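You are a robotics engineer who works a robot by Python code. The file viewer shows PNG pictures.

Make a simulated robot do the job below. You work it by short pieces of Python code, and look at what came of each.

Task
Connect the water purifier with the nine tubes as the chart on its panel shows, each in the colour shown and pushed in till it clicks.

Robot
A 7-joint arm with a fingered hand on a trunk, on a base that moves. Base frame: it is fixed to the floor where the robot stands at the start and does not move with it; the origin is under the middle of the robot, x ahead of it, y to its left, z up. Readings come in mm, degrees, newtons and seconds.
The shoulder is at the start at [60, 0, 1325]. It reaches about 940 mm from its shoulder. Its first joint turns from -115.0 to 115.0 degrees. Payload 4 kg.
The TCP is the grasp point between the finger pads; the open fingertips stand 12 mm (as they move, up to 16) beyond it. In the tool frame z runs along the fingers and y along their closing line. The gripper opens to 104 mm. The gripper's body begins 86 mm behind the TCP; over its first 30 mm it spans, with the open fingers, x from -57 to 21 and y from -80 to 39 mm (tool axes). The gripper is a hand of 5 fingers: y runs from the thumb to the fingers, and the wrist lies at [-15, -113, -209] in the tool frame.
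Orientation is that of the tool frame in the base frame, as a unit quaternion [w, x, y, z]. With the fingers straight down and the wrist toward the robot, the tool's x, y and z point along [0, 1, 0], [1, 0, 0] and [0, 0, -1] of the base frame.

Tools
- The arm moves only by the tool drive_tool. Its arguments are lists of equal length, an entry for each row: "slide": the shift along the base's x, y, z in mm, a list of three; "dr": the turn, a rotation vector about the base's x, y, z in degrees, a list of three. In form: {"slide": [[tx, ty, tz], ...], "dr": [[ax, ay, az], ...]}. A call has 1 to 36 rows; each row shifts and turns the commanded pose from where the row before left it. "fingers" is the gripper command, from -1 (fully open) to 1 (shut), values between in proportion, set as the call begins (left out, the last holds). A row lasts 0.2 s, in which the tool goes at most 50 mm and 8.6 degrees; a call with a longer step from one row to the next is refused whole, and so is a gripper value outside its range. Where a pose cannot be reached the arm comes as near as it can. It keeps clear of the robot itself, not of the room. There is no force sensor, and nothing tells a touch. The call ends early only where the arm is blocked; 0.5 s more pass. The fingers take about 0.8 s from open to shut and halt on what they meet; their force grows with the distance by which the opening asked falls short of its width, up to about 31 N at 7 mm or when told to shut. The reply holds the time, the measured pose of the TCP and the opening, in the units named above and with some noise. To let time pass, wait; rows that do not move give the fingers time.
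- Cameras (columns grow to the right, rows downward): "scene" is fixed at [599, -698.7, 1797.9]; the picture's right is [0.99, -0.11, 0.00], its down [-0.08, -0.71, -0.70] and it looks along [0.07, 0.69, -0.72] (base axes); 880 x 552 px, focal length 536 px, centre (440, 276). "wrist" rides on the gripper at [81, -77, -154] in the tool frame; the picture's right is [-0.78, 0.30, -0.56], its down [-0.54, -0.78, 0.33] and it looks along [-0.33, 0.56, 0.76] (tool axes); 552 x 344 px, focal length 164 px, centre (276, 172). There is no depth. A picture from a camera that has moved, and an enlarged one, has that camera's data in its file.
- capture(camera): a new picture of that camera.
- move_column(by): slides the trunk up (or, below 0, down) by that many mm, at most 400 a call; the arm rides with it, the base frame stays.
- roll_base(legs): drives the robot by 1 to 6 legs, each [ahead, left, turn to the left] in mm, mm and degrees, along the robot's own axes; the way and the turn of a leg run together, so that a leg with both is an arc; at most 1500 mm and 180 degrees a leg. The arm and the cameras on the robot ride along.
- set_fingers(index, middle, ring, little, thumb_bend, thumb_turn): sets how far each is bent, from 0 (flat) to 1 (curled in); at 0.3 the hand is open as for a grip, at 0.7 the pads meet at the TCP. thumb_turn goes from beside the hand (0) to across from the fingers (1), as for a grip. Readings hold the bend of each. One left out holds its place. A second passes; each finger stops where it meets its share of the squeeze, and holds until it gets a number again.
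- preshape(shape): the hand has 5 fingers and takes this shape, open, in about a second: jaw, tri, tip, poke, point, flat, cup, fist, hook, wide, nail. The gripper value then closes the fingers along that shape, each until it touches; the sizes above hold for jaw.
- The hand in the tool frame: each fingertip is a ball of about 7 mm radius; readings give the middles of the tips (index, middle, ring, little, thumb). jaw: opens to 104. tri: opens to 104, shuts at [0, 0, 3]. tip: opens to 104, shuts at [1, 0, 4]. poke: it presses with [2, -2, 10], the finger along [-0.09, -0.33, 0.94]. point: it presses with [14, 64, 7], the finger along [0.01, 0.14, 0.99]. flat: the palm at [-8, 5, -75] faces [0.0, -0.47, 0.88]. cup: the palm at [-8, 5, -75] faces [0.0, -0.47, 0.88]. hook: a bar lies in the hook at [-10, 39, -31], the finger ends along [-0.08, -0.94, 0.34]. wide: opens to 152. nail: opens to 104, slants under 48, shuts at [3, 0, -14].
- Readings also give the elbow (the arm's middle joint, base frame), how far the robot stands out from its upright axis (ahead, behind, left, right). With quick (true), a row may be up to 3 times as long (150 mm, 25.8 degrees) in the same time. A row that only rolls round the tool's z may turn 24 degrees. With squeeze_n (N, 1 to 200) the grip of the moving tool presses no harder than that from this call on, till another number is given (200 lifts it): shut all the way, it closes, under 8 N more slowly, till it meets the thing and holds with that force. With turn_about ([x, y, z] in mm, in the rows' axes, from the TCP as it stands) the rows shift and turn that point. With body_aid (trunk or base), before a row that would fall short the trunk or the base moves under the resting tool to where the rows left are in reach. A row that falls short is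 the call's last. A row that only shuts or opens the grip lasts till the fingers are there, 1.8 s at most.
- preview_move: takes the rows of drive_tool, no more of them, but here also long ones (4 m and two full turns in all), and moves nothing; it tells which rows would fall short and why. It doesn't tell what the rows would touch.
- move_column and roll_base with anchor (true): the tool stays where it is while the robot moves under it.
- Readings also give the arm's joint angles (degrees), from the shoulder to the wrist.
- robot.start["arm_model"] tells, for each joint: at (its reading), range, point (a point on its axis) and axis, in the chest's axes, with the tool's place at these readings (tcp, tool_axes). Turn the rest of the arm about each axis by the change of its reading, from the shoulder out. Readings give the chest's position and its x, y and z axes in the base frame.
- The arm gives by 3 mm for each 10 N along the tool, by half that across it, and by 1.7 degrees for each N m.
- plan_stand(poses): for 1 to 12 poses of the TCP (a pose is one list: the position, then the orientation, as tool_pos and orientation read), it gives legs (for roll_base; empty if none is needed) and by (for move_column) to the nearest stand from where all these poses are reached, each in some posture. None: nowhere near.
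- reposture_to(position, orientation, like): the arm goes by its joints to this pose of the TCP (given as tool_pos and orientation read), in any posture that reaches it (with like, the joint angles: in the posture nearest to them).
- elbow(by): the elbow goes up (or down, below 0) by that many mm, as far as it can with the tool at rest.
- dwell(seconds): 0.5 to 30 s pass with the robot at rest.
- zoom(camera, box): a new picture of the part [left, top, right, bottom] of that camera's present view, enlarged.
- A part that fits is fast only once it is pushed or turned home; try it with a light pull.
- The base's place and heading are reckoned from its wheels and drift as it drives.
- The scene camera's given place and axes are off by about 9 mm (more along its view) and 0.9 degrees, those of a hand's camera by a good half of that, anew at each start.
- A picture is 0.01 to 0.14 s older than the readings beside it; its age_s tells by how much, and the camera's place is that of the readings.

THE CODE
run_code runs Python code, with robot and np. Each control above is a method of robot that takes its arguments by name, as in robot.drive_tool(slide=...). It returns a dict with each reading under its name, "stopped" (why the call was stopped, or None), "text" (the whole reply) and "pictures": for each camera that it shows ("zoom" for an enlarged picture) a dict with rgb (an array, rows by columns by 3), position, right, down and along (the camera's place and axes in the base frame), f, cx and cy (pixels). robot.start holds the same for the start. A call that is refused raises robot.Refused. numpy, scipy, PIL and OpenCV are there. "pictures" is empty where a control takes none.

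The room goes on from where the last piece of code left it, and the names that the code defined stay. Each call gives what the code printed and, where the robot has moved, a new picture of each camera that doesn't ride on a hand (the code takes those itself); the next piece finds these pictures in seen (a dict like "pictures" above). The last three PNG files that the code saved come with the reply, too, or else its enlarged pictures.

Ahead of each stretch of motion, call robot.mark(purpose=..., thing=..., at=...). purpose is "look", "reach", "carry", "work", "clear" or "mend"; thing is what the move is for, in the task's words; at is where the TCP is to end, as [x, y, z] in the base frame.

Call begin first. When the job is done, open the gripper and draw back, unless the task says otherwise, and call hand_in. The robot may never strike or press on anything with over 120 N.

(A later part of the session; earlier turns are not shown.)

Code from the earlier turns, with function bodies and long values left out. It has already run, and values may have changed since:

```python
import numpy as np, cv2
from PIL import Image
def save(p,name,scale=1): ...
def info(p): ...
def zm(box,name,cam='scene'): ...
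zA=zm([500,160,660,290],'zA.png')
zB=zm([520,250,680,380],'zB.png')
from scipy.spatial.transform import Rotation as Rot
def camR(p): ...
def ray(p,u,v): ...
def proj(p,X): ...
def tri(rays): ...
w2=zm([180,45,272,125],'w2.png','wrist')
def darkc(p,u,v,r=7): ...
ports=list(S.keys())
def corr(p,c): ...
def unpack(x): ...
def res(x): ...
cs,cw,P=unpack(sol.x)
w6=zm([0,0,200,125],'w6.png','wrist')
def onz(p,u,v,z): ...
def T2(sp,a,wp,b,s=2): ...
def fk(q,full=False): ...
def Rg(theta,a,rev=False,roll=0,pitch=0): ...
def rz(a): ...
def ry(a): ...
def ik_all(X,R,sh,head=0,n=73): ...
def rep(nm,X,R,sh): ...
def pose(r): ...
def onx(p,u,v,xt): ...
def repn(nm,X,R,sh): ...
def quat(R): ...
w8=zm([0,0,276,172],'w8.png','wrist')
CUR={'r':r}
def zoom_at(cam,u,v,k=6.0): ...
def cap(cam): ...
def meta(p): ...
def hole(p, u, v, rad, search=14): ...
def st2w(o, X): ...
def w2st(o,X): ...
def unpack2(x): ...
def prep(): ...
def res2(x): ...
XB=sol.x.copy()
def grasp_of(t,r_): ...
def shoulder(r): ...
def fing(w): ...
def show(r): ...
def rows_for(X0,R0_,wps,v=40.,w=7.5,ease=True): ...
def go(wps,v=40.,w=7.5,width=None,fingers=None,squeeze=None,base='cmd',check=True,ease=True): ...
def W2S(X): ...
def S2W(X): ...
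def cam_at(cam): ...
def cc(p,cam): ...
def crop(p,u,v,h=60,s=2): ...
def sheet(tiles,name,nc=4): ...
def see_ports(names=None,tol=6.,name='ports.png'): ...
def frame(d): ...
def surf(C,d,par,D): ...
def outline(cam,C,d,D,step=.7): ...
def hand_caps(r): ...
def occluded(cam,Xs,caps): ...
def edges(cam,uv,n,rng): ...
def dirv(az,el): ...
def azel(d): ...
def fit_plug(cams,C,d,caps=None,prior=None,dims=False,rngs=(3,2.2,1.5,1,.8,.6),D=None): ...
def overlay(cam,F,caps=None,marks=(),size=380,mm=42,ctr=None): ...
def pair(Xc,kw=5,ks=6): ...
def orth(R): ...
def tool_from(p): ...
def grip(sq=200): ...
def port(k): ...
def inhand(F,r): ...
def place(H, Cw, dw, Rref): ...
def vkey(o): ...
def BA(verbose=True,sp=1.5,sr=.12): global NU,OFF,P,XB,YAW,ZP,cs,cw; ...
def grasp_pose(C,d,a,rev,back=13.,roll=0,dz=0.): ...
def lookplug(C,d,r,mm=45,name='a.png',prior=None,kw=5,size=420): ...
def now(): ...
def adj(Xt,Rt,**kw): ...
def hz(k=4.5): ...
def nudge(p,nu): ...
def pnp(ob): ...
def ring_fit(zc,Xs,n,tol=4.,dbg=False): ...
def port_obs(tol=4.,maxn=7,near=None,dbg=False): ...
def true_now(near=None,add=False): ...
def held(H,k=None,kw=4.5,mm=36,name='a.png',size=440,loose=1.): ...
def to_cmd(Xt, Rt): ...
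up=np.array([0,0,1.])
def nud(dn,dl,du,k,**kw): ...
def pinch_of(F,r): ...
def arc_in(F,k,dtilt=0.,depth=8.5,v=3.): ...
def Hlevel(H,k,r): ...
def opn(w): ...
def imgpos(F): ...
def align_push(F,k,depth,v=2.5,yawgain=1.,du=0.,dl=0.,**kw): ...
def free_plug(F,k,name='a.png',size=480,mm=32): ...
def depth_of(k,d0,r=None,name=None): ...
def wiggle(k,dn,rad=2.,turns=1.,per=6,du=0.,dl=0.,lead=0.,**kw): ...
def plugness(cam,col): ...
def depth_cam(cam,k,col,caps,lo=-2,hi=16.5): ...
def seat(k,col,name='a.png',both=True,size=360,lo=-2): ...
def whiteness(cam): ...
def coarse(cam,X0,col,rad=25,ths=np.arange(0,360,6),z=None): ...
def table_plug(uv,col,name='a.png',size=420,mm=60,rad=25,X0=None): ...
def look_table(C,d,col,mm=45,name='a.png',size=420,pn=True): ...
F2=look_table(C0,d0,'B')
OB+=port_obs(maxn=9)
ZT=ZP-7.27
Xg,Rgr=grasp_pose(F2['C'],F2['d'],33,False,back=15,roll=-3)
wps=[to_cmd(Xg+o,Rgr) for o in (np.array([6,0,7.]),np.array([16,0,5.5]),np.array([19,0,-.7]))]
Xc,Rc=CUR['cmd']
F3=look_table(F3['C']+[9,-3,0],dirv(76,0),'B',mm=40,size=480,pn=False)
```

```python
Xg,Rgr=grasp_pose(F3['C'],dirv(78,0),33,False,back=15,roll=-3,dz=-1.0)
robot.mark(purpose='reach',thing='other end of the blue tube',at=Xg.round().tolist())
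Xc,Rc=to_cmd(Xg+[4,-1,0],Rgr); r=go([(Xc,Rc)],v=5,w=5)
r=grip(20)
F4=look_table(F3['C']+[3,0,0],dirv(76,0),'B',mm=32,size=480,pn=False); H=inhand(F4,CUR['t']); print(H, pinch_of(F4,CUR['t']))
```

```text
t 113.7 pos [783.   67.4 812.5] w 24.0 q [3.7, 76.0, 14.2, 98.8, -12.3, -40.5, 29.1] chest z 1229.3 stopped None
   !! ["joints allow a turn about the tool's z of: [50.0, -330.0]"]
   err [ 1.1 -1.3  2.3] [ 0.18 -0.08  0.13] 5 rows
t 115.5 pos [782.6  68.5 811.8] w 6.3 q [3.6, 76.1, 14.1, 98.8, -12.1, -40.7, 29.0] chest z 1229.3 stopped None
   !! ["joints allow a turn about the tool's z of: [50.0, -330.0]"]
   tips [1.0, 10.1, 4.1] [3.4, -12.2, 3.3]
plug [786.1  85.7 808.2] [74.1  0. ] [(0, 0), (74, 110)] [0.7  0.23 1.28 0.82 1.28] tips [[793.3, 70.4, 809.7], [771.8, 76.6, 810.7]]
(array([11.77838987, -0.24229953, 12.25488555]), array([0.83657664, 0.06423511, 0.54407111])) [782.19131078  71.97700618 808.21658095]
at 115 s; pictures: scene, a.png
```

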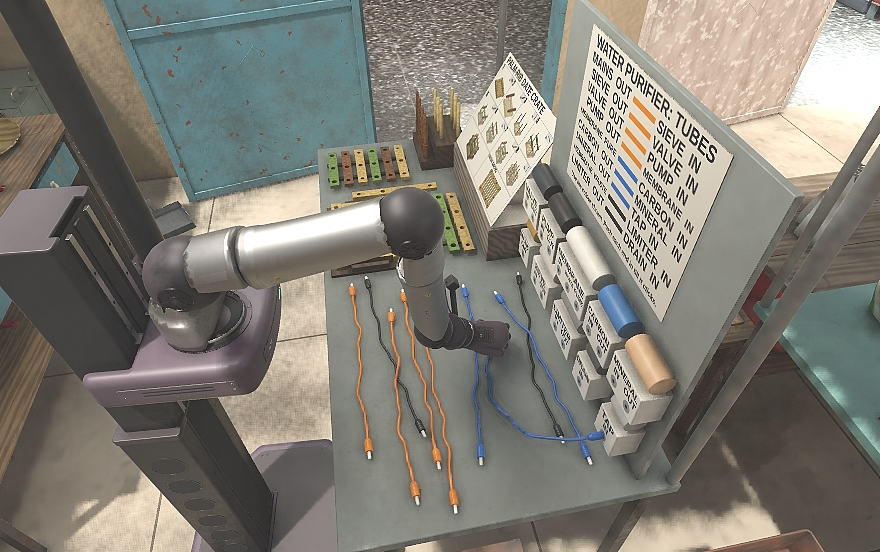

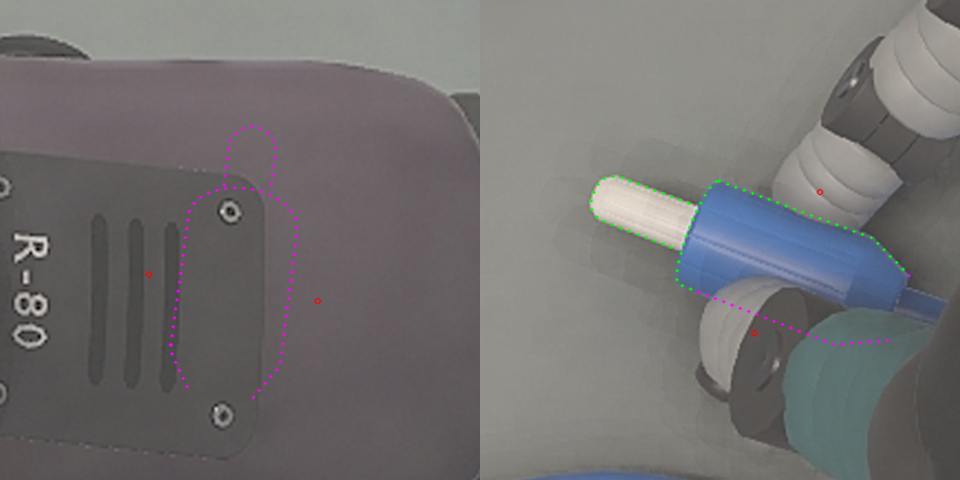

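```python
k='MINERAL OUT'; Pp,n=port(k); l=np.cross(up,n)
H=(np.array([12.3,0,11.5]),np.array([.838,.02,.545]))
Xp,Rp=place(H,Pp-n*40,n,Rg(YAW,33,False)); robot.mark(purpose='carry',thing='blue tube end to MINERAL OUT',at=(Xp+40*n).round().tolist())
Xc,Rc=CUR['cmd']; a=hz(); t0=CUR['m']['clock']
r=go([(Xc+[0,-4,25],Rc),(np.array([800,-70,900.]),Rg(48,33)),(np.array([845,-225,995.]),Rg(14,33)),(Xp,Rp)],v=36,w=7)
b=hz(); sc1=cap('scene'); print(r['fingertips'][0],r['fingertips'][4])
F5,H5=held(H,k,loose=2,size=480,mm=45); c=hz()
Image.fromarray(np.hstack([np.asarray(p['rgb']) for p in (b,c)])).save('b.png')
```

```text
t 119.0 pos [ 878.  -268.4 1019.8] w 6.8 q [-3.8, 50.3, -17.9, 92.6, 94.9, -18.1, -9.6] chest z 1228.6 stopped None
   !! ["joints allow a turn about the tool's z of: [280.0, 0.0]"]
   err [ 1.3 -0.3  1.6] [-0.2  0.   0.2] 14 rows
[1.0, 10.1, 4.1] [3.4, -12.2, 3.3]
pnp 1 [ 0.94 -0.4   0.57  0.01 -0.01  0.  ] res px 0.1
plug C [ 894.  -266.6 1018.6] azel [ 3.3 20.5] q [(14, 67), (7, 91)] sd [0.44 0.47 0.81 1.8  3.16] | in hand [12.4  0.1  8.6] [0.975 0.047 0.218]
  rel. to port (in, left, up): tip [-25.17  -0.5    8.58] shoulder [-39.22  -0.19   3.33]
at 121 s; pictures: scene, a.png, b.png
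```

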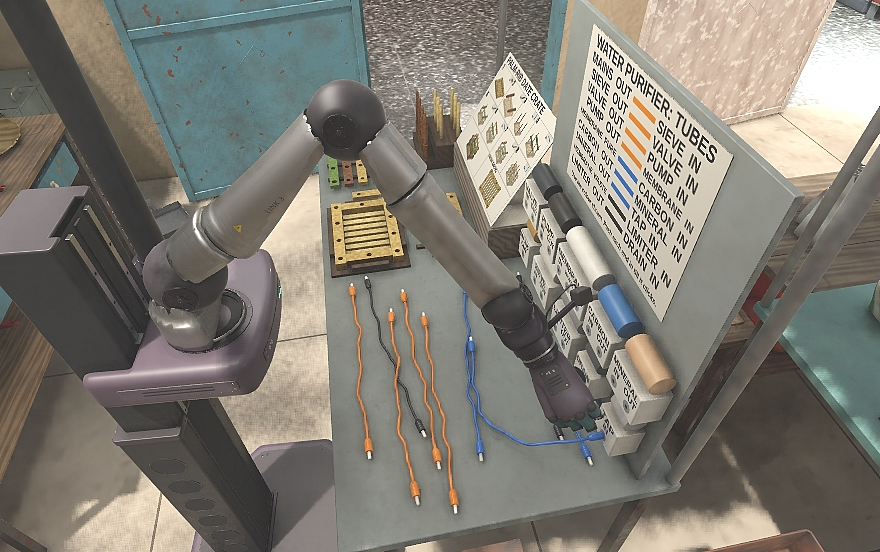

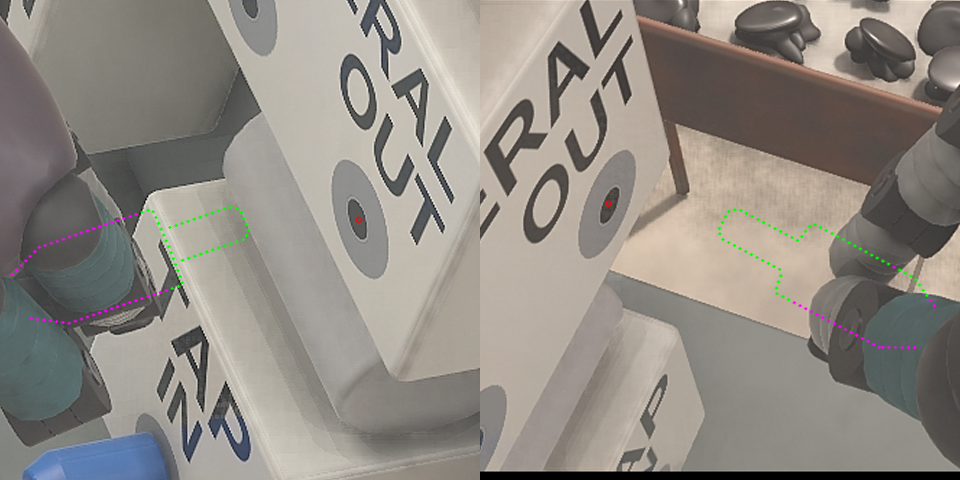

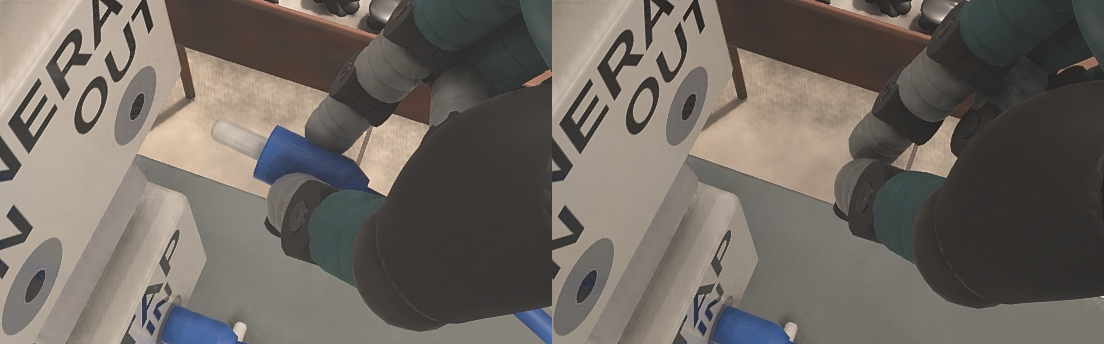

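```python
A_,B_,C_=[np.asarray(p['rgb'])[60:290,180:440] for p in (a,b,c)]
g=lambda x:cv2.resize(x,None,fx=1.7,fy=1.7,interpolation=cv2.INTER_CUBIC)
Image.fromarray(np.hstack([g(A_),g(B_),g(C_)])).save('a.png')
cam=corr(b,cw); X,R=tool_from(b); rb=dict(CUR['m']); rb['tool_pos']=X; rb['orientation']=quat(R)
for nm,p in (('grasp',a),('arrival',b)):
    cam=corr(p,cw); X,R=tool_from(p); rb['tool_pos']=X; rb['orientation']=quat(R)
    Fq=fit_plug([cam],X+R@H[0],R@H[1],hand_caps(rb),lambda C_,d_:np.r_[(R.T@(C_-14*d_-X))[1]/.7,(d_@R[:,1])/.05],rngs=(4,3,2.2,1.5,1,.8,.6)); h=inhand(Fq,rb); print(nm,h[0].round(1),h[1].round(3),Fq['q'],Fq['sd'].round(1),'axis pt',(R.T@(pinch_of(Fq,rb)-X)).round(1))
zz=zm([430,300,650,480],'b.png')
```

```text
grasp [11.2  0.6 14. ] [0.847 0.047 0.529] [(72, 96)] [0.7 0.2 1.2 0.8 1.3] axis pt [-1.3 -0.1  6.2]
arrival [11.2  0.8 14.8] [0.909 0.067 0.412] [(85, 94)] [0.4 0.5 1.2 0.8 1.5] axis pt [-2.  -0.2  8.9]
at 121 s; pictures: a.png, b.png
```

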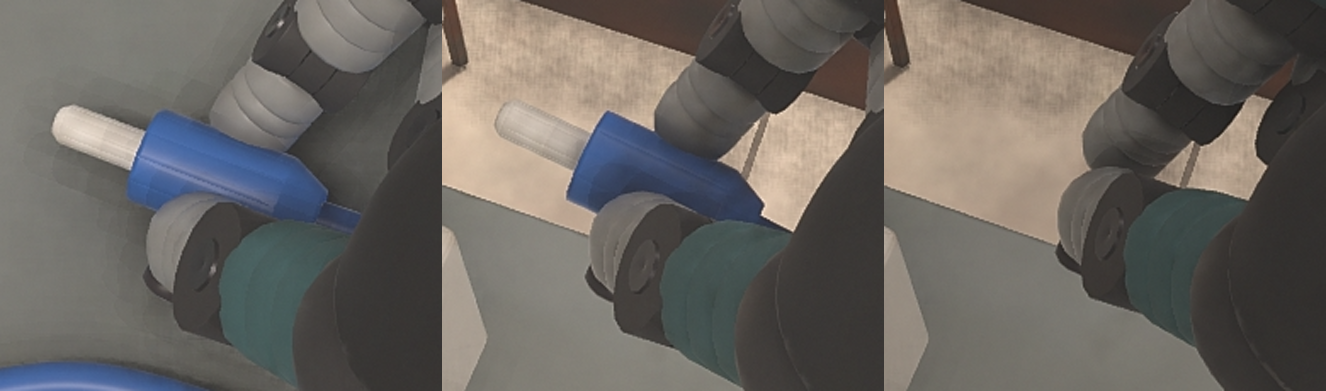

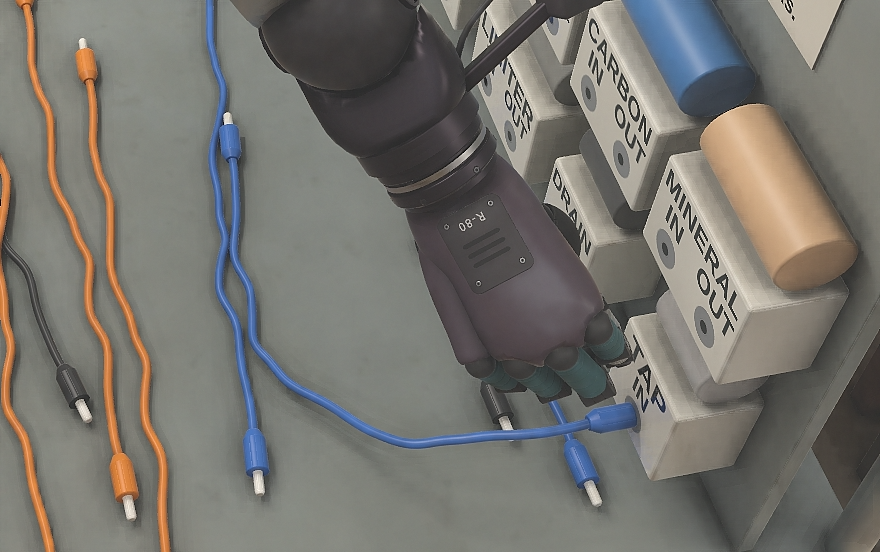

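```python
Ff=table_plug((471,348),'B',name='b.png',size=300)
Xg,Rgr=grasp_pose(Ff['C'],Ff['d'],22,False,back=15,roll=0)
robot.mark(purpose='mend',thing='blue tube end that slipped',at=Xg.round().tolist())
r=go([(np.array([830,-200,990.]),Rg(20,30)),(Xg+[15,-10,60],Rgr)],v=42,w=8)
r=robot.preshape(shape='nail'); CUR['m']=r; print(r['width'],r['fingertips'],r['bend'])
r=opn(26); print(r['width'],r['fingertips'],r['bend'])
a=hz(4); save(a,'a.png',2)
```

```text
plug [730.2  55.9 808.1] [86.6  0. ] [(83, 128)] 2.55
t 123.5 pos [746.5  27.8 869.6] w 0.0 q [6.3, 61.3, 13.0, 110.2, -13.3, -30.4, 20.3] chest z 1228.6 stopped None
   !! ["joints allow a turn about the tool's z of: [200.0, -340.0]"]
   err [ 2.3 -1.3 -2.4] [-0.07 -0.22 -0.13] 12 rows
91.4 [[-1.5, 54.0, 2.8], [-8.2, -3.6, -49.8], [-24.6, -7.2, -57.0], [-35.6, -8.4, -62.6], [0.8, -53.9, 3.1]] [0.34, 0.95, 0.96, 0.97, 0.35, 0.98]
t 126.8 pos [746.5  28.  869.6] w 25.5 q [6.3, 61.3, 13.1, 110.2, -13.3, -30.3, 20.3] chest z 1228.6 stopped None
   !! ["joints allow a turn about the tool's z of: [200.0, -340.0]"]
25.5 [[3.1, 19.6, -14.0], [-8.8, -3.0, -47.1], [-24.1, -7.2, -55.2], [-37.1, -8.3, -59.9], [1.8, -20.8, -15.2]] [0.71, 0.93, 0.95, 0.96, 0.5, 1.0]
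at 127 s; pictures: scene, b.png, a.png
```

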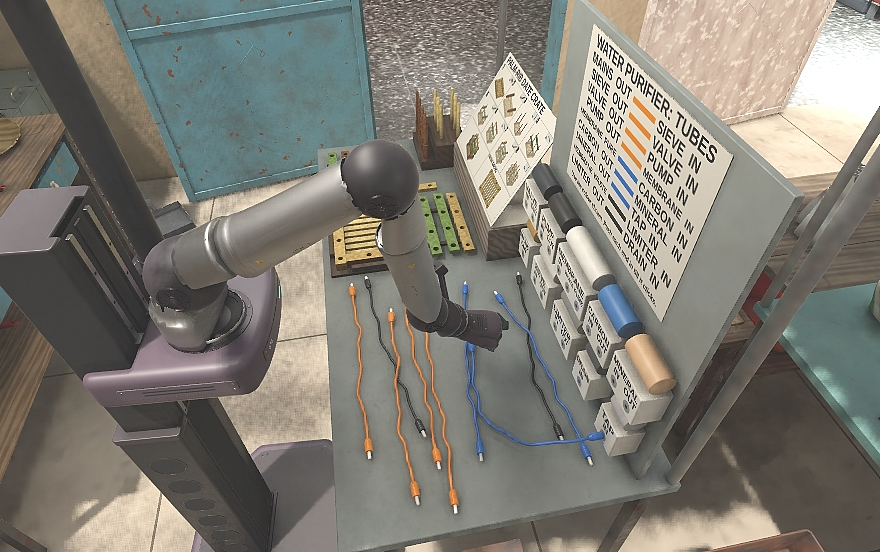

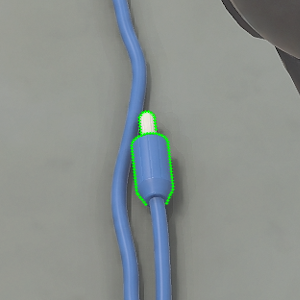

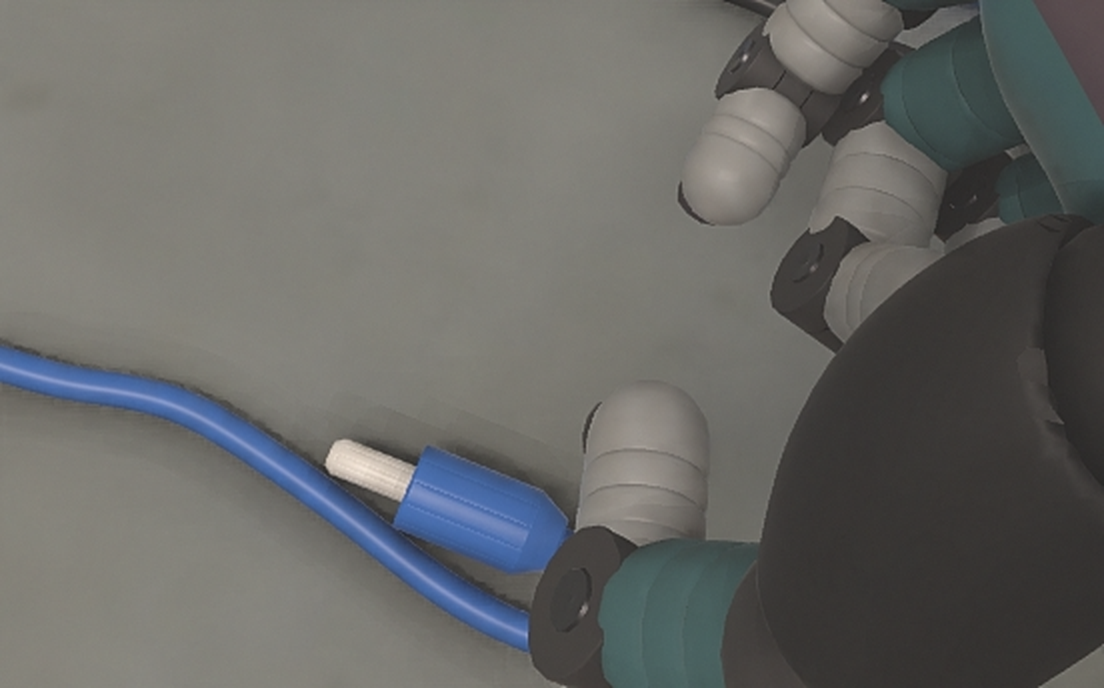

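```python
PM=np.array([2.5,-.6,-14.5])
def nail_pose(C,d,a,rev,back=15.,roll=0,dz=0.):
    R=Rg(azel(d)[0],a,rev,roll); X=C-d*back-R@PM; X[2]=ZT+10.5-(R@PM)[2]+dz; return X,R
r,nu=true_now()
Xg,Rgr=nail_pose(Ff['C']+[0,-4,0],dirv(80,0),12,False,back=15); print(Xg)
wps=[to_cmd(Xg+o,Rgr) for o in (np.array([4,0,25.]),np.array([4,0,7.]))]
r=go(wps,v=20)
Xc,Rc=CUR['cmd']; r=go([(Xc+[27,-5,0],Rc)],v=9)
F3=look_table(Ff['C']+[22,-4,0],dirv(78,0),'B',mm=40,size=480)
```

```text
pnp 4 [-0.52  1.25 -0.09  0.   -0.02 -0.  ] res px 0.3
[728.24226232  37.55385499 796.60691117]
t 128.4 pos [732.   34.  805.1] w 26.4 q [-11.6, 68.9, 2.7, 106.4, 10.8, -34.5, 14.3] chest z 1230.0 stopped None
   !! ["joints allow a turn about the tool's z of: [30.0, -350.0]"]
   err [ 0.8 -1.3 -0.8] [ 0.12 -0.34  0.19] 5 rows
t 129.8 pos [758.4  29.1 804.6] w 25.6 q [-10.4, 69.4, 2.3, 101.9, 9.8, -30.4, 13.9] chest z 1230.0 stopped None
   !! ["joints allow a turn about the tool's z of: [30.0, -350.0]"]
   err [ 0.2 -1.2 -1.3] [-0.04 -0.31  0.12] 5 rows
pnp 4 [ 0.02  0.02 -1.26 -0.01  0.02 -0.03] res px 0.1
plug [753.9  55.3 808.9] [75.2  0.2] [(0, 0), (102, 125)] [0.43 0.21 1.06 1.01 2.3 ] tips [[777.7, 28.1, 816.6], [737.8, 33.6, 819.0]]
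at 130 s; pictures: scene, a.png
```

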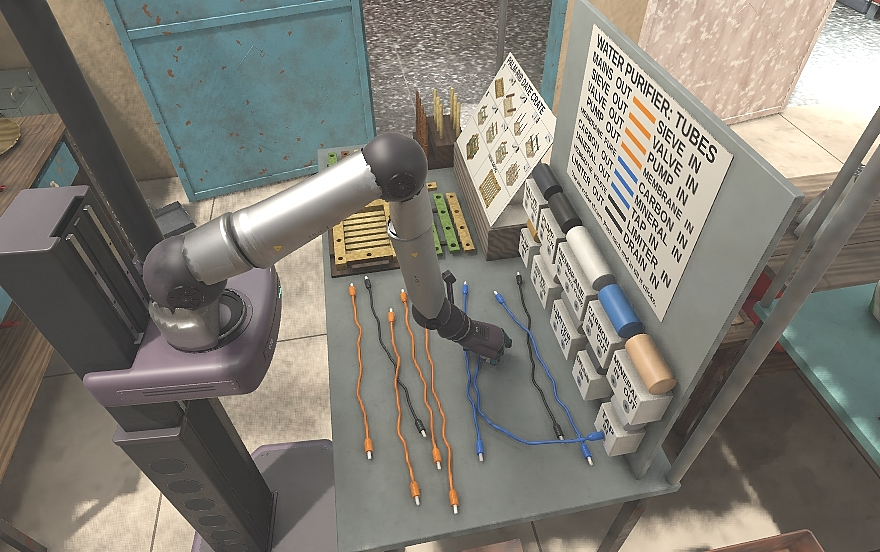

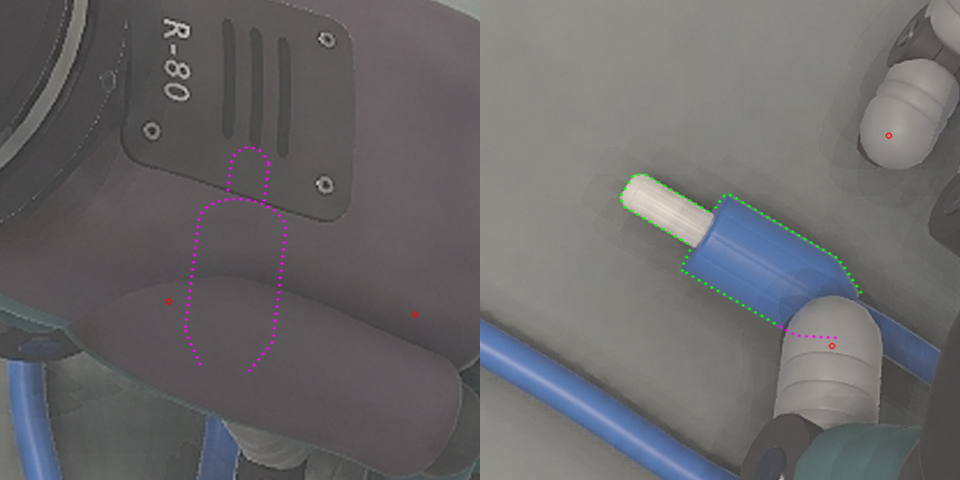

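```python
Xg,Rgr=nail_pose(F3['C'],dirv(77,0),12,False,back=14,roll=3,dz=-1.5)
Xc,Rc=to_cmd(Xg+[3,-.7,0],Rgr); r=go([(Xc+[0,0,6],Rc),(Xc,Rc)],v=6,w=5); print(r['fingertips'][0],r['fingertips'][4]); a0=hz()
r=grip(8); a=hz()
def mono(p,H,r,PMv,tag=''):
    cam=corr(p,cw); X,R=tool_from(p); rb=dict(r); rb['tool_pos']=X; rb['orientation']=quat(R)
    Fq=fit_plug([cam],X+R@H[0],R@H[1],hand_caps(rb),lambda C_,d_:np.r_[(R.T@(C_-14*d_-X))[1]/1.5,(d_@R[:,1])/.1],rngs=(4,3,2.2,1.5,1,.8,.6)); h=inhand(Fq,rb); q=h[0]+((PMv-h[0])@h[1])*h[1]
    print(tag,'in hand',h[0].round(1),h[1].round(3),'tilt',np.degrees(np.arctan2(h[1][2],abs(h[1][0]))).round(1),Fq['q'],Fq['sd'].round(1),'axis pt',q.round(1)); Fq['cam']=cam; Fq['caps']=hand_caps(rb); return Fq,h
def hand_caps(r):
    X,R=pose(r); t=np.array(r['fingertips']); i,th_=t[0],t[4]; nl=np.clip((2-th_[2])/16,0,1)
    di=np.array([1,9,-16])*(1-nl)+nl*np.array([1,16,-8]); dt=np.array([0,-9,-18])*(1-nl)+nl*np.array([0,-20,-5]); ip=np.array([5,i[1]*.45+26+8*nl,-36-6*nl]); tp=np.array([0,th_[1]*.5-27-8*nl,-48])
    L=[(i,i+di,8),(i+di,ip,10),(ip,[13,30,-78],11),(th_,th_+dt,9),(th_+dt,tp,11.5),(tp,[0,-38,-95],20),
       ([-9,32,-26],[-8,33,-78],11),([-27,25,-30],[-29,28,-79],11),([-43,18,-40],[-49,20,-80],11),([-9,32,-26],[-9,5,-28],10),([-27,25,-30],[-26,0,-35],10),([-43,18,-40],[-39,-2,-42],10),([-9,5,-28],t[1],9),([-26,0,-35],t[2],9),([-39,-2,-42],t[3],9),
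       ([-38,15,-88],[-30,-60,-150],22),([3,18,-90],[-3,-60,-150],22),([-15,-60,-150],[-15,-113,-209],45)]
    return [(X+R@np.array(a,float),X+R@np.array(b,float),rr) for a,b,rr in L]
X,R=tool_from(a); H=(PM+14*dirv(0,12)+[0,0,2],dirv(0,12)); Fq,H=mono(a,H,r,PM,'grasp'); print('plug z',Fq['C'][2],'tips z',(X+np.array(r['fingertips'])[[0,4]]@R.T)[:,2])
Image.fromarray(np.hstack([np.asarray(a0['rgb']),np.asarray(a['rgb'])])).save('a.png')
```

```text
t 131.2 pos [753.5  39.7 797.4] w 25.6 q [-13.6, 69.9, 1.2, 100.6, 15.8, -27.0, 14.0] chest z 1230.0 stopped None
   !! ["joints allow a turn about the tool's z of: [20.0, -350.0]"]
   err [ 0.1 -0.7  0.2] [-0.21 -0.55  0.18] 5 rows
[2.7, 19.5, -12.6] [1.8, -20.8, -15.2]
t 132.9 pos [753.6  39.6 797.5] w 7.8 q [-13.5, 69.9, 1.2, 100.6, 15.8, -27.1, 14.0] chest z 1230.0 stopped None
   !! ["joints allow a turn about the tool's z of: [20.0, -350.0]"]
   tips [2.6, 9.8, -13.5] [2.8, -14.1, -15.8]
grasp in hand [15.2 -0.8 -7.7] [0.984 0.034 0.176] tilt 10.1 [(75, 97)] [0.7 0.4 2.  1.3 3.1] axis pt [  1.7  -1.3 -10.1]
plug z 806.8794890332763 tips z [809.48012238 812.91165195]
at 133 s; pictures: scene, a.png
```

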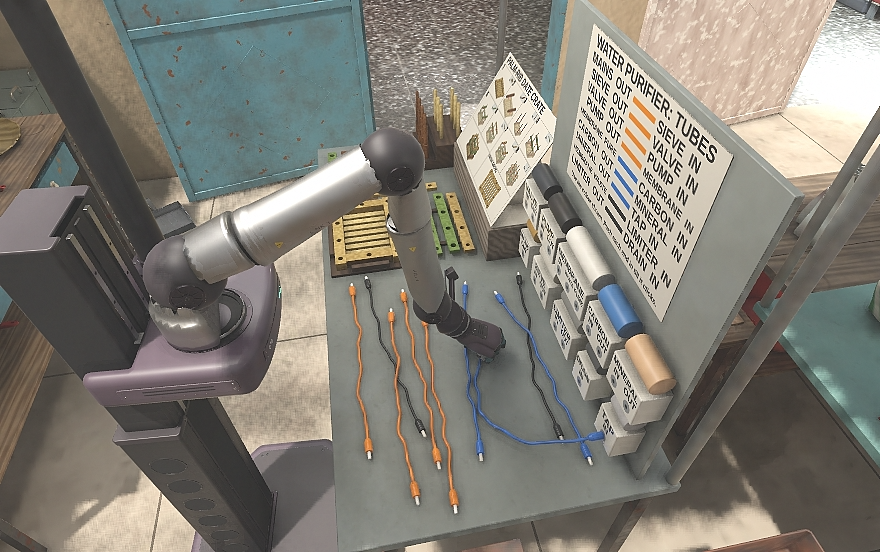

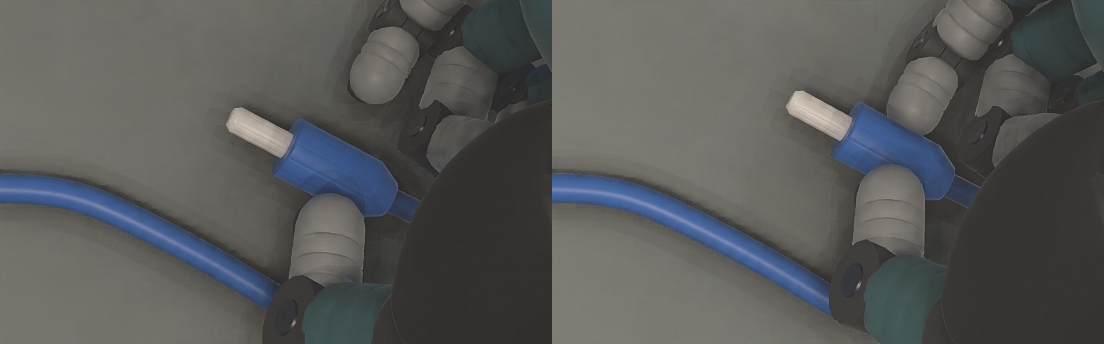

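```python
robot.mark(purpose='carry',thing='blue tube end to MINERAL OUT',at=[915,-266,1003])
Xc,Rc=CUR['cmd']; r=go([(Xc+[0,-3,25],Rc)],v=9); b=hz()
r=robot.dwell(seconds=3); CUR['m']=r; c=hz(); print(r['clock'],r['width'],r['fingertips'][0],r['fingertips'][4])
Fq,Hb=mono(b,H,r,PM,'lifted'); Fq,Hc=mono(c,Hb,r,PM,'3 s on')
A_,B_,C_=[np.asarray(p['rgb'])[40:270,200:460] for p in (a,b,c)]
Image.fromarray(np.hstack([g(A_),g(B_),g(C_)])).save('a.png')
```

```text
t 134.4 pos [753.8  36.2 823.2] w 7.6 q [-13.4, 65.8, 1.0, 103.1, 15.9, -25.5, 13.7] chest z 1230.0 stopped None
   !! ["joints allow a turn about the tool's z of: [30.0, -50.0]"]
   err [ 0.4 -1.2  1. ] [-0.37 -0.53  0.18] 5 rows
137.4 7.6 [2.6, 9.8, -13.5] [2.8, -14.1, -15.8]
lifted in hand [14.8 -0.2 -6.4] [0.978 0.043 0.206] tilt 11.9 [(70, 93)] [0.8 0.4 1.9 1.6 3.6] axis pt [ 1.4 -0.8 -9.2]
3 s on in hand [14.8 -0.2 -6.4] [0.979 0.039 0.201] tilt 11.6 [(65, 92)] [0.8 0.4 2.  1.6 3.6] axis pt [ 1.4 -0.8 -9.2]
at 137 s; pictures: scene, a.png
```

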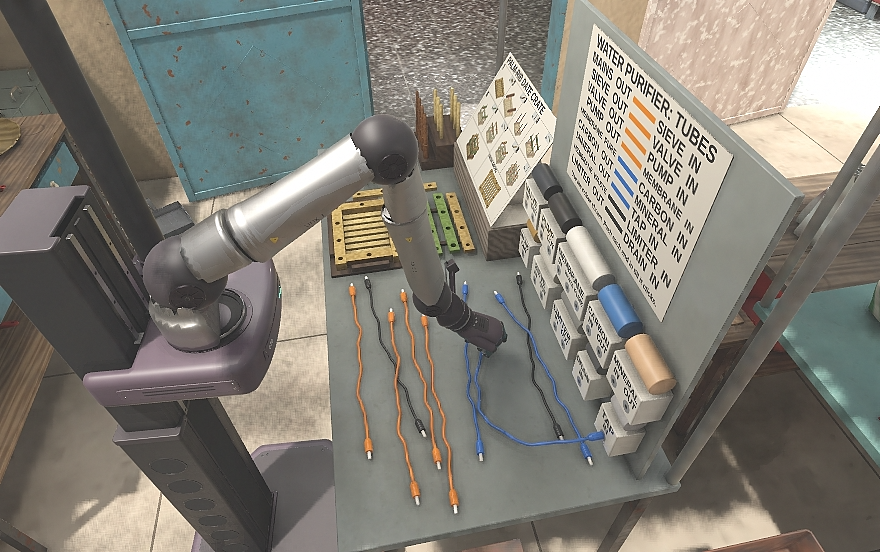

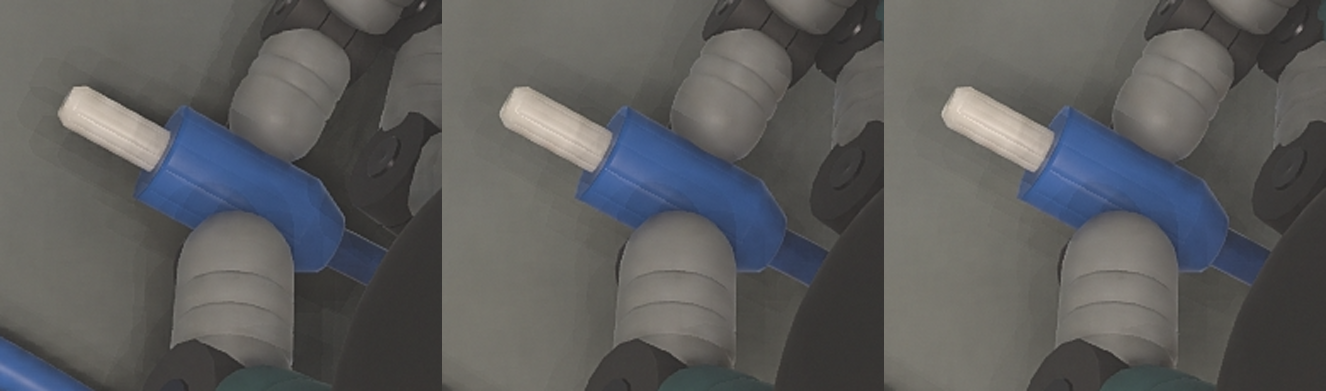

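```python
r=go([(np.array([790,-70,880.]),Rg(50,13)),(np.array([830,-175,950.]),Rg(25,13))],v=32,w=7); b=hz()
r2=robot.dwell(seconds=1); CUR['m']=r2; c=hz(); print(r2['clock'],r2['width'],r2['fingertips'][0],r2['fingertips'][4])
Fq,Hb=mono(b,Hc,r,PM,'arrived'); Fq,Hc=mono(c,Hb,r,PM,'1 s on')
A_,B_,C_=[np.asarray(p['rgb'])[40:270,200:460] for p in (a,b,c)]
Image.fromarray(np.hstack([g(A_),g(B_),g(C_)])).save('a.png')
```

```text
t 140.1 pos [ 829.6 -175.9  950.1] w 7.9 q [-37.1, 69.3, -54.5, 96.2, 63.9, 15.5, 27.2] chest z 1230.0 stopped None
   !! ["joints allow a turn about the tool's z of: [140.0, -10.0]"]
   err [-0.4 -0.9  0.1] [-0.3  -0.14  0.32] 10 rows
141.3 7.9 [2.6, 9.8, -13.5] [2.8, -14.1, -15.8]
arrived in hand [14.7 -0.3 -7. ] [0.982 0.055 0.18 ] tilt 10.4 [(62, 92)] [0.4 0.9 1.9 1.9 4.1] axis pt [ 1.6 -1.  -9.4]
1 s on in hand [14.7 -0.1 -6.7] [0.98  0.06  0.191] tilt 11.0 [(71, 92)] [0.4 0.9 1.9 1.8 3.7] axis pt [ 1.5 -0.9 -9.3]
at 142 s; pictures: scene, a.png
```

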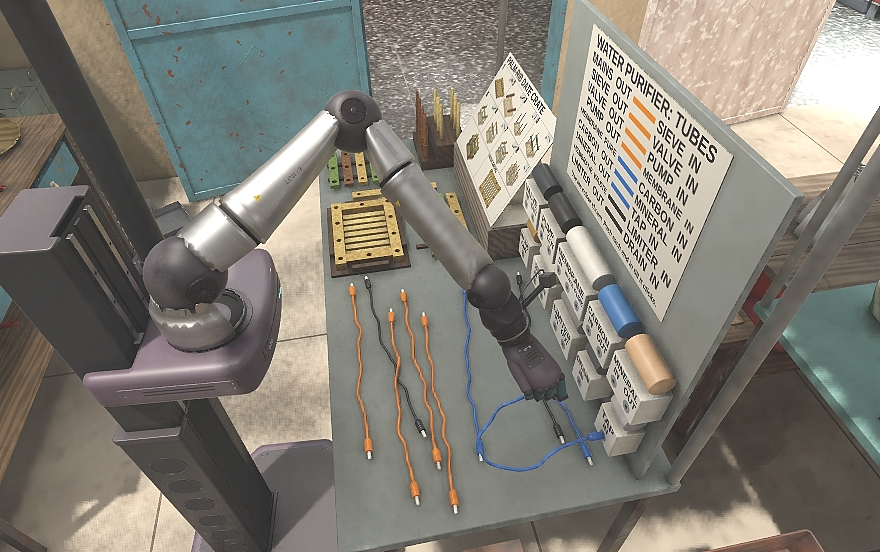

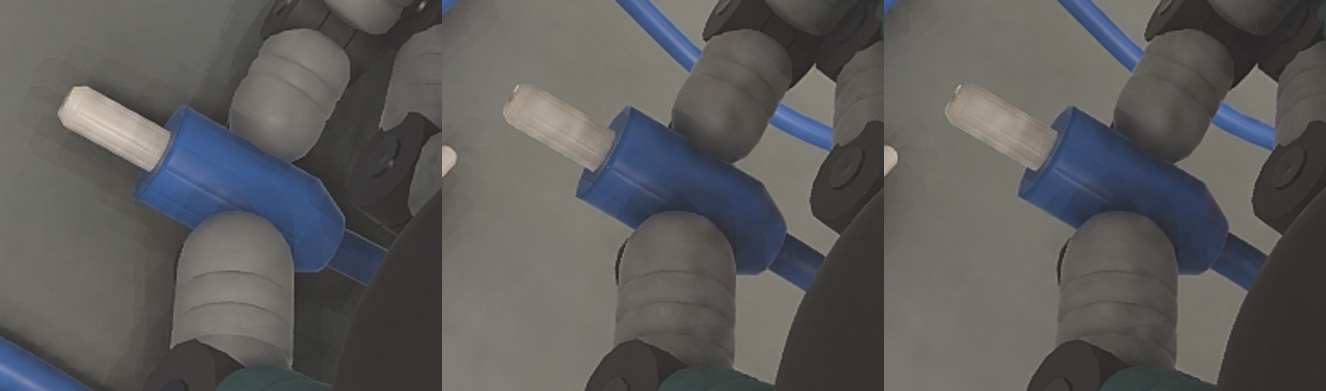

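```python
def ray_w(p,u,v,st):
    o,d=ray(corr(p,cw),u,v); return st2w(OFF[st],o),rz(np.radians(OFF[st][2]))@d
Pp,n=port('MINERAL OUT'); l=np.cross(up,n); B=np.array([n,l,up])
Xq,e=tri([ray(corr(zB,cs),703,309),ray_w(w2,878/2,273/2,0),ray_w(w8,936/2,244/2,1)]); print('chart corner',B@(Xq-Pp),e)
zP=zm([560,300,760,500],'a.png')
Xq,e=tri([ray(corr(zA,cs),64,286),ray_w(w6,594/2,229/2,0)]); print('board low corner',Xq.round(),B@(Xq-P['MAINS OUT']),e)
Xq,e=tri([ray(corr(zA,cs),47,430),ray_w(w6,627/2,370/2,0)]); print('stand foot',Xq.round(),e)
for k in ports: print(k,P[k].round(1),end='; ')
```

```text
chart corner [ 55.54477897  61.44824357 129.74506329] [0.6840933698149523, 0.2578615433573254, 0.5828684110682213]
board low corner [822. 338. 910.] [-63.00527911  77.19838848  34.77166396] [0.6187032857290978, 0.618703285729078]
stand foot [816. 333. 796.] [0.7571308256220792, 0.7571308256221175]
VALVE IN [ 889.2  285.7 1015.2]; VALVE OUT [ 893.2  235.4 1015.2]; PUMP IN [ 898.2  173.  1015.2]; PUMP OUT [ 902.2  123.  1015.2]; MEMBRANE IN [ 907.1   61.3 1015.2]; MAINS OUT [890.8 265.7 875.1]; SIEVE IN [898.3 171.  875.1]; SIEVE OUT [902.3 121.  875.1]; MEMBRANE WASTE [ 911.1   11.5 1015.2]; MEMBRANE PURE [ 915.1  -38.4 1015.2]; LIMITER IN [909.9  26.4 875.1]; LIMITER OUT [913.9 -23.6 875.1]; CARBON IN [ 920.  -100.2 1015.2]; CARBON OUT [ 924.  -150.1 1015.2]; DRAIN IN [ 921.5 -118.3  875.1]; MINERAL IN [ 929.  -213.1 1015.2]; MINERAL OUT [ 933.1 -263.2 1015.2]; TAP IN [ 931.1 -238.2  875.1];
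at 142 s; pictures: a.png
```

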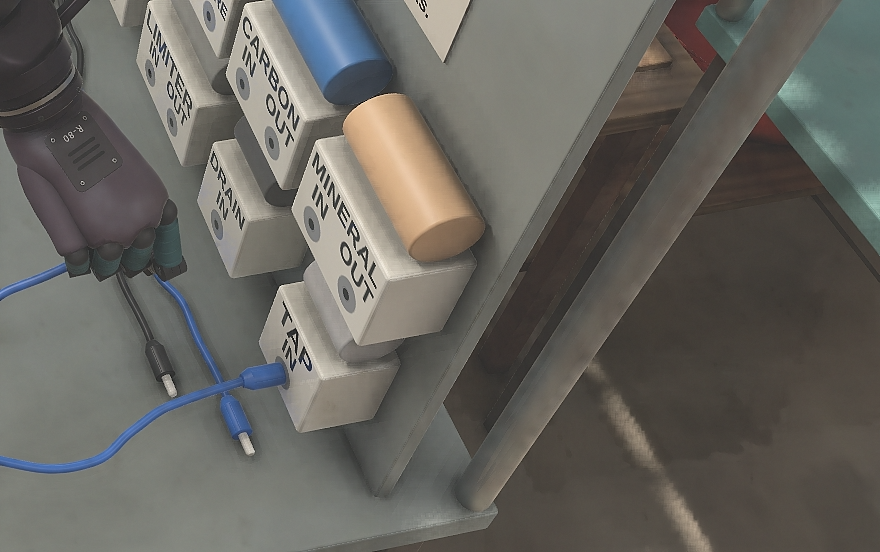

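```python
k='MINERAL OUT'
def held(H,k=None,kw=4.,mm=36,name='a.png',size=440,loose=1.):
    Pp,n=port(k) if k else (None,None)
    r,nu=true_now(near=Pp); X,R=pose(r); C,d=X+R@H[0],R@H[1]; t=np.array(r['fingertips']); mid=X+R@((t[0]+t[4])/2); yv=R[:,1]
    ctr=C-3*d if k is None or np.linalg.norm(Pp-C)>45 else (C-10*d+Pp)/2
    cams=pair(ctr,kw=kw); cams[1]=nudge(cams[1],nu); caps=hand_caps(r)
    def prior(C_,d_): return np.r_[(C_-C)/(3*loose),(d_-d)/(.1*loose)]
    F=fit_plug(cams,C,d,caps,prior,rngs=(4,3,2.2,1.5,1,.8,.6) if loose>=1 else (2.2,1.5,1,.8,.6)); F['cams']=cams; F['caps']=caps; Hn=inhand(F,r)
    print('plug azel',np.round(azel(F['d']),1),'q',F['q'],'sd',F['sd'].round(2),'| in hand',Hn[0].round(1),Hn[1].round(3))
    if k:
        l=np.cross([0,0,1.],n); B=np.array([n,l,[0,0,1.]]); print('  rel. to port (in, left, up): tip',(B@(F['C']+15*F['d']-Pp)).round(2),'shoulder',(B@(F['C']-Pp)).round(2))
    if name: Image.fromarray(np.hstack([overlay(c,F,caps,marks=[Pp] if k else [],size=size,mm=mm,ctr=ctr) for c in cams])).save(name)
    return F,Hn
def show(r):
    X,R=pose(r); print('t',r['clock'],'pos',X,'w',r['width'],'q',np.round(r['joint angles']).astype(int).tolist(),'stopped' if r['stopped'] else '',r['stopped'] or '')
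    extra=[l for l in r['text'].split('\n') if l.split(':')[0] not in ('clock','tool_pos','orientation','width','shape','bend','fingertips','joint angles','elbow','trunk travel left (down, up)','robot x, y, heading','stands out','chest position','chest axes',"joints allow a turn about the tool's z of")]
    if extra: print('   !!',extra)
r,nu=true_now()
Hc=(np.array([14.7,-.2,-7.3]),np.array([.98,.058,.19])/np.linalg.norm([.98,.058,.19]))
dw=dirv(YAW,3.); Xp,Rp=place(Hc,Pp-9*n-15*dw,dw,Rg(YAW,13)); Xc,Rc=to_cmd(Xp,Rp)
r=go([(Xc-18*n-4*up,Rc),(Xc,Rc)],v=24,w=6)
F5,H5=held(Hc,k,size=480)
```

```text
pnp 2 [-0.26  0.28 -0.2  -0.   -0.   -0.  ] res px 0.0
t 144.2 pos [ 897.3 -268.  1004.1] w 7.9 q [-28, 80, -72, 75, 54, 40, 55]  
   err [1.  0.3 0.4] [-0.59  0.11  0.35] 8 rows
plug azel [5.4 4. ] q [(0, 0), (85, 93)] sd [0.17 0.69 1.43 1.21 2.47] | in hand [15.3 -0.6 -6.8] [0.984 0.043 0.175]
  rel. to port (in, left, up): tip [-8.67  1.35  0.23] shoulder [-23.63   1.15  -0.82]
at 149 s; pictures: scene, a.png
```

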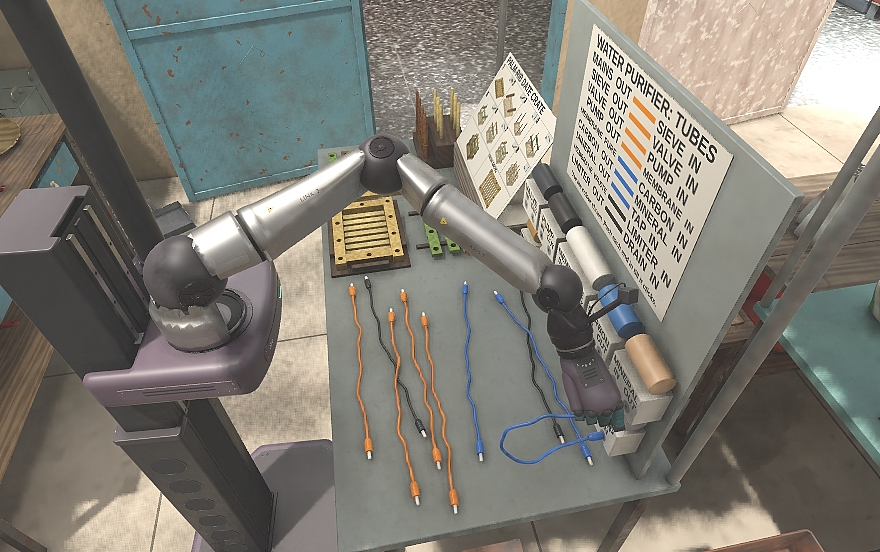

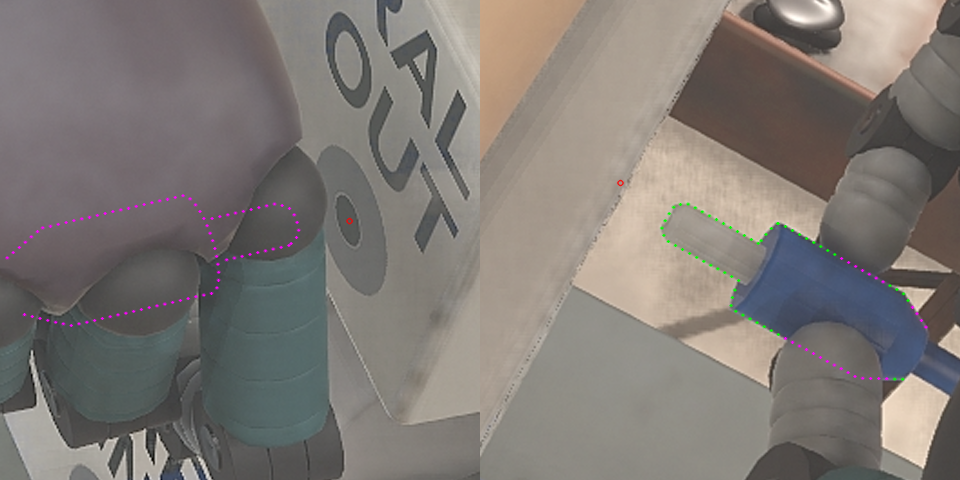

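```python
sc_=cam_at('scene'); rb=dict(CUR['t'])
def vis(k,a,roll,rev=False,back=15,gap=9):
    Pp,n=port(k); R=Rg(YAW,a,rev,roll); q=np.array([1.5,-.8,-9.5]); X=Pp-n*(gap+15+back)-R@q; rb['tool_pos']=X; rb['orientation']=quat(R); caps=hand_caps(rb)
    s=np.arange(-gap-15-4,0.1,2.); oc=occluded(sc_,Pp+s[:,None]*n,caps); return ''.join('#' if o else '.' for o in oc)
for kk in ('MINERAL OUT','MEMBRANE PURE','VALVE OUT'):
    for a_ in (11,20):
        print(kk,a_,[(ro,vis(kk,a_,ro)) for ro in (-60,-40,-20,0,20,40,60)])
print('pole foot',B@(onz(cc(zP,'scene'),478,498,ZT)-Pp),'panel foot',B@(onz(cc(zP,'scene'),378,497,ZT)-Pp))
```

```text
MINERAL OUT 11 [(-60, '#..............'), (-40, '######.........'), (-20, '###########....'), (0, '###############'), (20, '###############'), (40, '###############'), (60, '###############')]
MINERAL OUT 20 [(-60, '#..............'), (-40, '#####..........'), (-20, '########.......'), (0, '##########.....'), (20, '##########.....'), (40, '##########.....'), (60, '###############')]
MEMBRANE PURE 11 [(-60, '...............'), (-40, '####...........'), (-20, '#######........'), (0, '##########.....'), (20, '##############.'), (40, '###############'), (60, '###############')]
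MEMBRANE PURE 20 [(-60, '...............'), (-40, '###............'), (-20, '#####..........'), (0, '######.........'), (20, '#######........'), (40, '#######........'), (60, '#############..')]
VALVE OUT 11 [(-60, '...............'), (-40, '...............'), (-20, '####...........'), (0, '#######........'), (20, '###########....'), (40, '############...'), (60, '############...')]
VALVE OUT 20 [(-60, '...............'), (-40, '...............'), (-20, '###............'), (0, '####...........'), (20, '#####..........'), (40, '#####..........'), (60, '###............')]
pole foot [ 124.61212864  -53.10789009 -214.42144251] panel foot [  58.27335741  -39.44351153 -214.42144251]
at 150 s; pictures: none, as the robot has not moved
```

```python
X,R=pose(CUR['t']); Rn=Rot.from_rotvec(F5['d']*np.radians(-20)).as_matrix()@R; Xn=F5['C']-2*n-.8*l-Rn@H5[0]
r=go([to_cmd(Xn,Rn)],v=20,w=6)
F5,H5=held(H5,k,size=480)
```

```text
t 151.6 pos [ 895.6 -273.5 1003.2] w 7.8 q [-36, 96, -84, 76, 49, 37, 71]  
   err [ 1.  -1.1 -1.5] [-0.31 -0.    0.47] 5 rows
plug azel [3.1 3.8] q [(2, 4), (85, 107)] sd [0.19 0.91 0.89 1.95 1.91] | in hand [15.8 -0.4 -6.7] [0.978 0.078 0.196]
  rel. to port (in, left, up): tip [-9.09 -2.15  1.01] shoulder [-24.05  -1.76   0.02]
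at 156 s; pictures: scene, a.png
```

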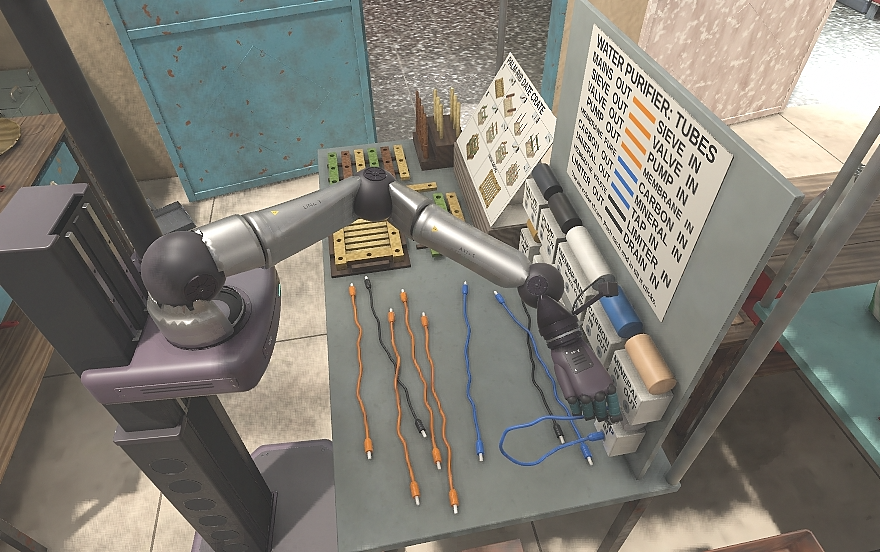

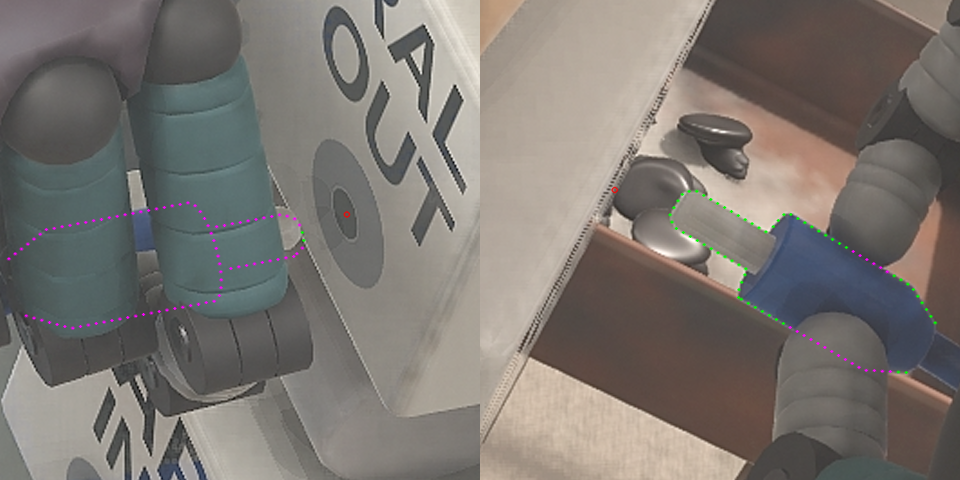

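```python
CAMB=np.array([85.6,-84.8,-164.6])
X,R=pose(CUR['t']); print('camera body',(B@(X+R@CAMB-Pp)).round(1))
zc=cc(zB,'scene')
for uv in [(568,336),(512,352),(622,316),(570,300),(566,373)]:
    o,d=ray(zc,*uv); yy=-172; print(uv,(B@(o+d*(yy-o[1])/d[1]-Pp)).round(),end=' ')
robot.mark(purpose='work',thing='blue tube end into MINERAL OUT',at=(X+24*n).round().tolist())
Xc,Rc=CUR['cmd']; r=go([(Xc+3*n+.8*l-.4*up,Rc),(Xc+15*n+.8*l-.2*up,Rc)],v=5)
F6,H6=held(H5,k,size=480)
```

```text
camera body [  1.7 136.5 130.9]
(568, 336) [26. 89. 87.] (512, 352) [ 6. 91. 80.] (622, 316) [45. 88. 96.] (570, 300) [ 22.  90. 109.] (566, 373) [31. 89. 63.] t 157.7 pos [ 908.8 -272.5 1004.3] w 7.8 q [-35, 97, -85, 72, 48, 39, 73]  
   err [-0.7 -2.1 -0.2] [-0.31 -0.    0.47] 5 rows
plug azel [4.9 4.4] q [(0, 0), (42, 98)] sd [0.35 1.39 1.3  2.98 2.89] | in hand [14.9 -0.5 -6.7] [0.983 0.052 0.176]
  rel. to port (in, left, up): tip [ 2.56 -1.54 -1.85] shoulder [-12.39  -1.62  -3.  ]
at 158 s; pictures: scene, a.png
```

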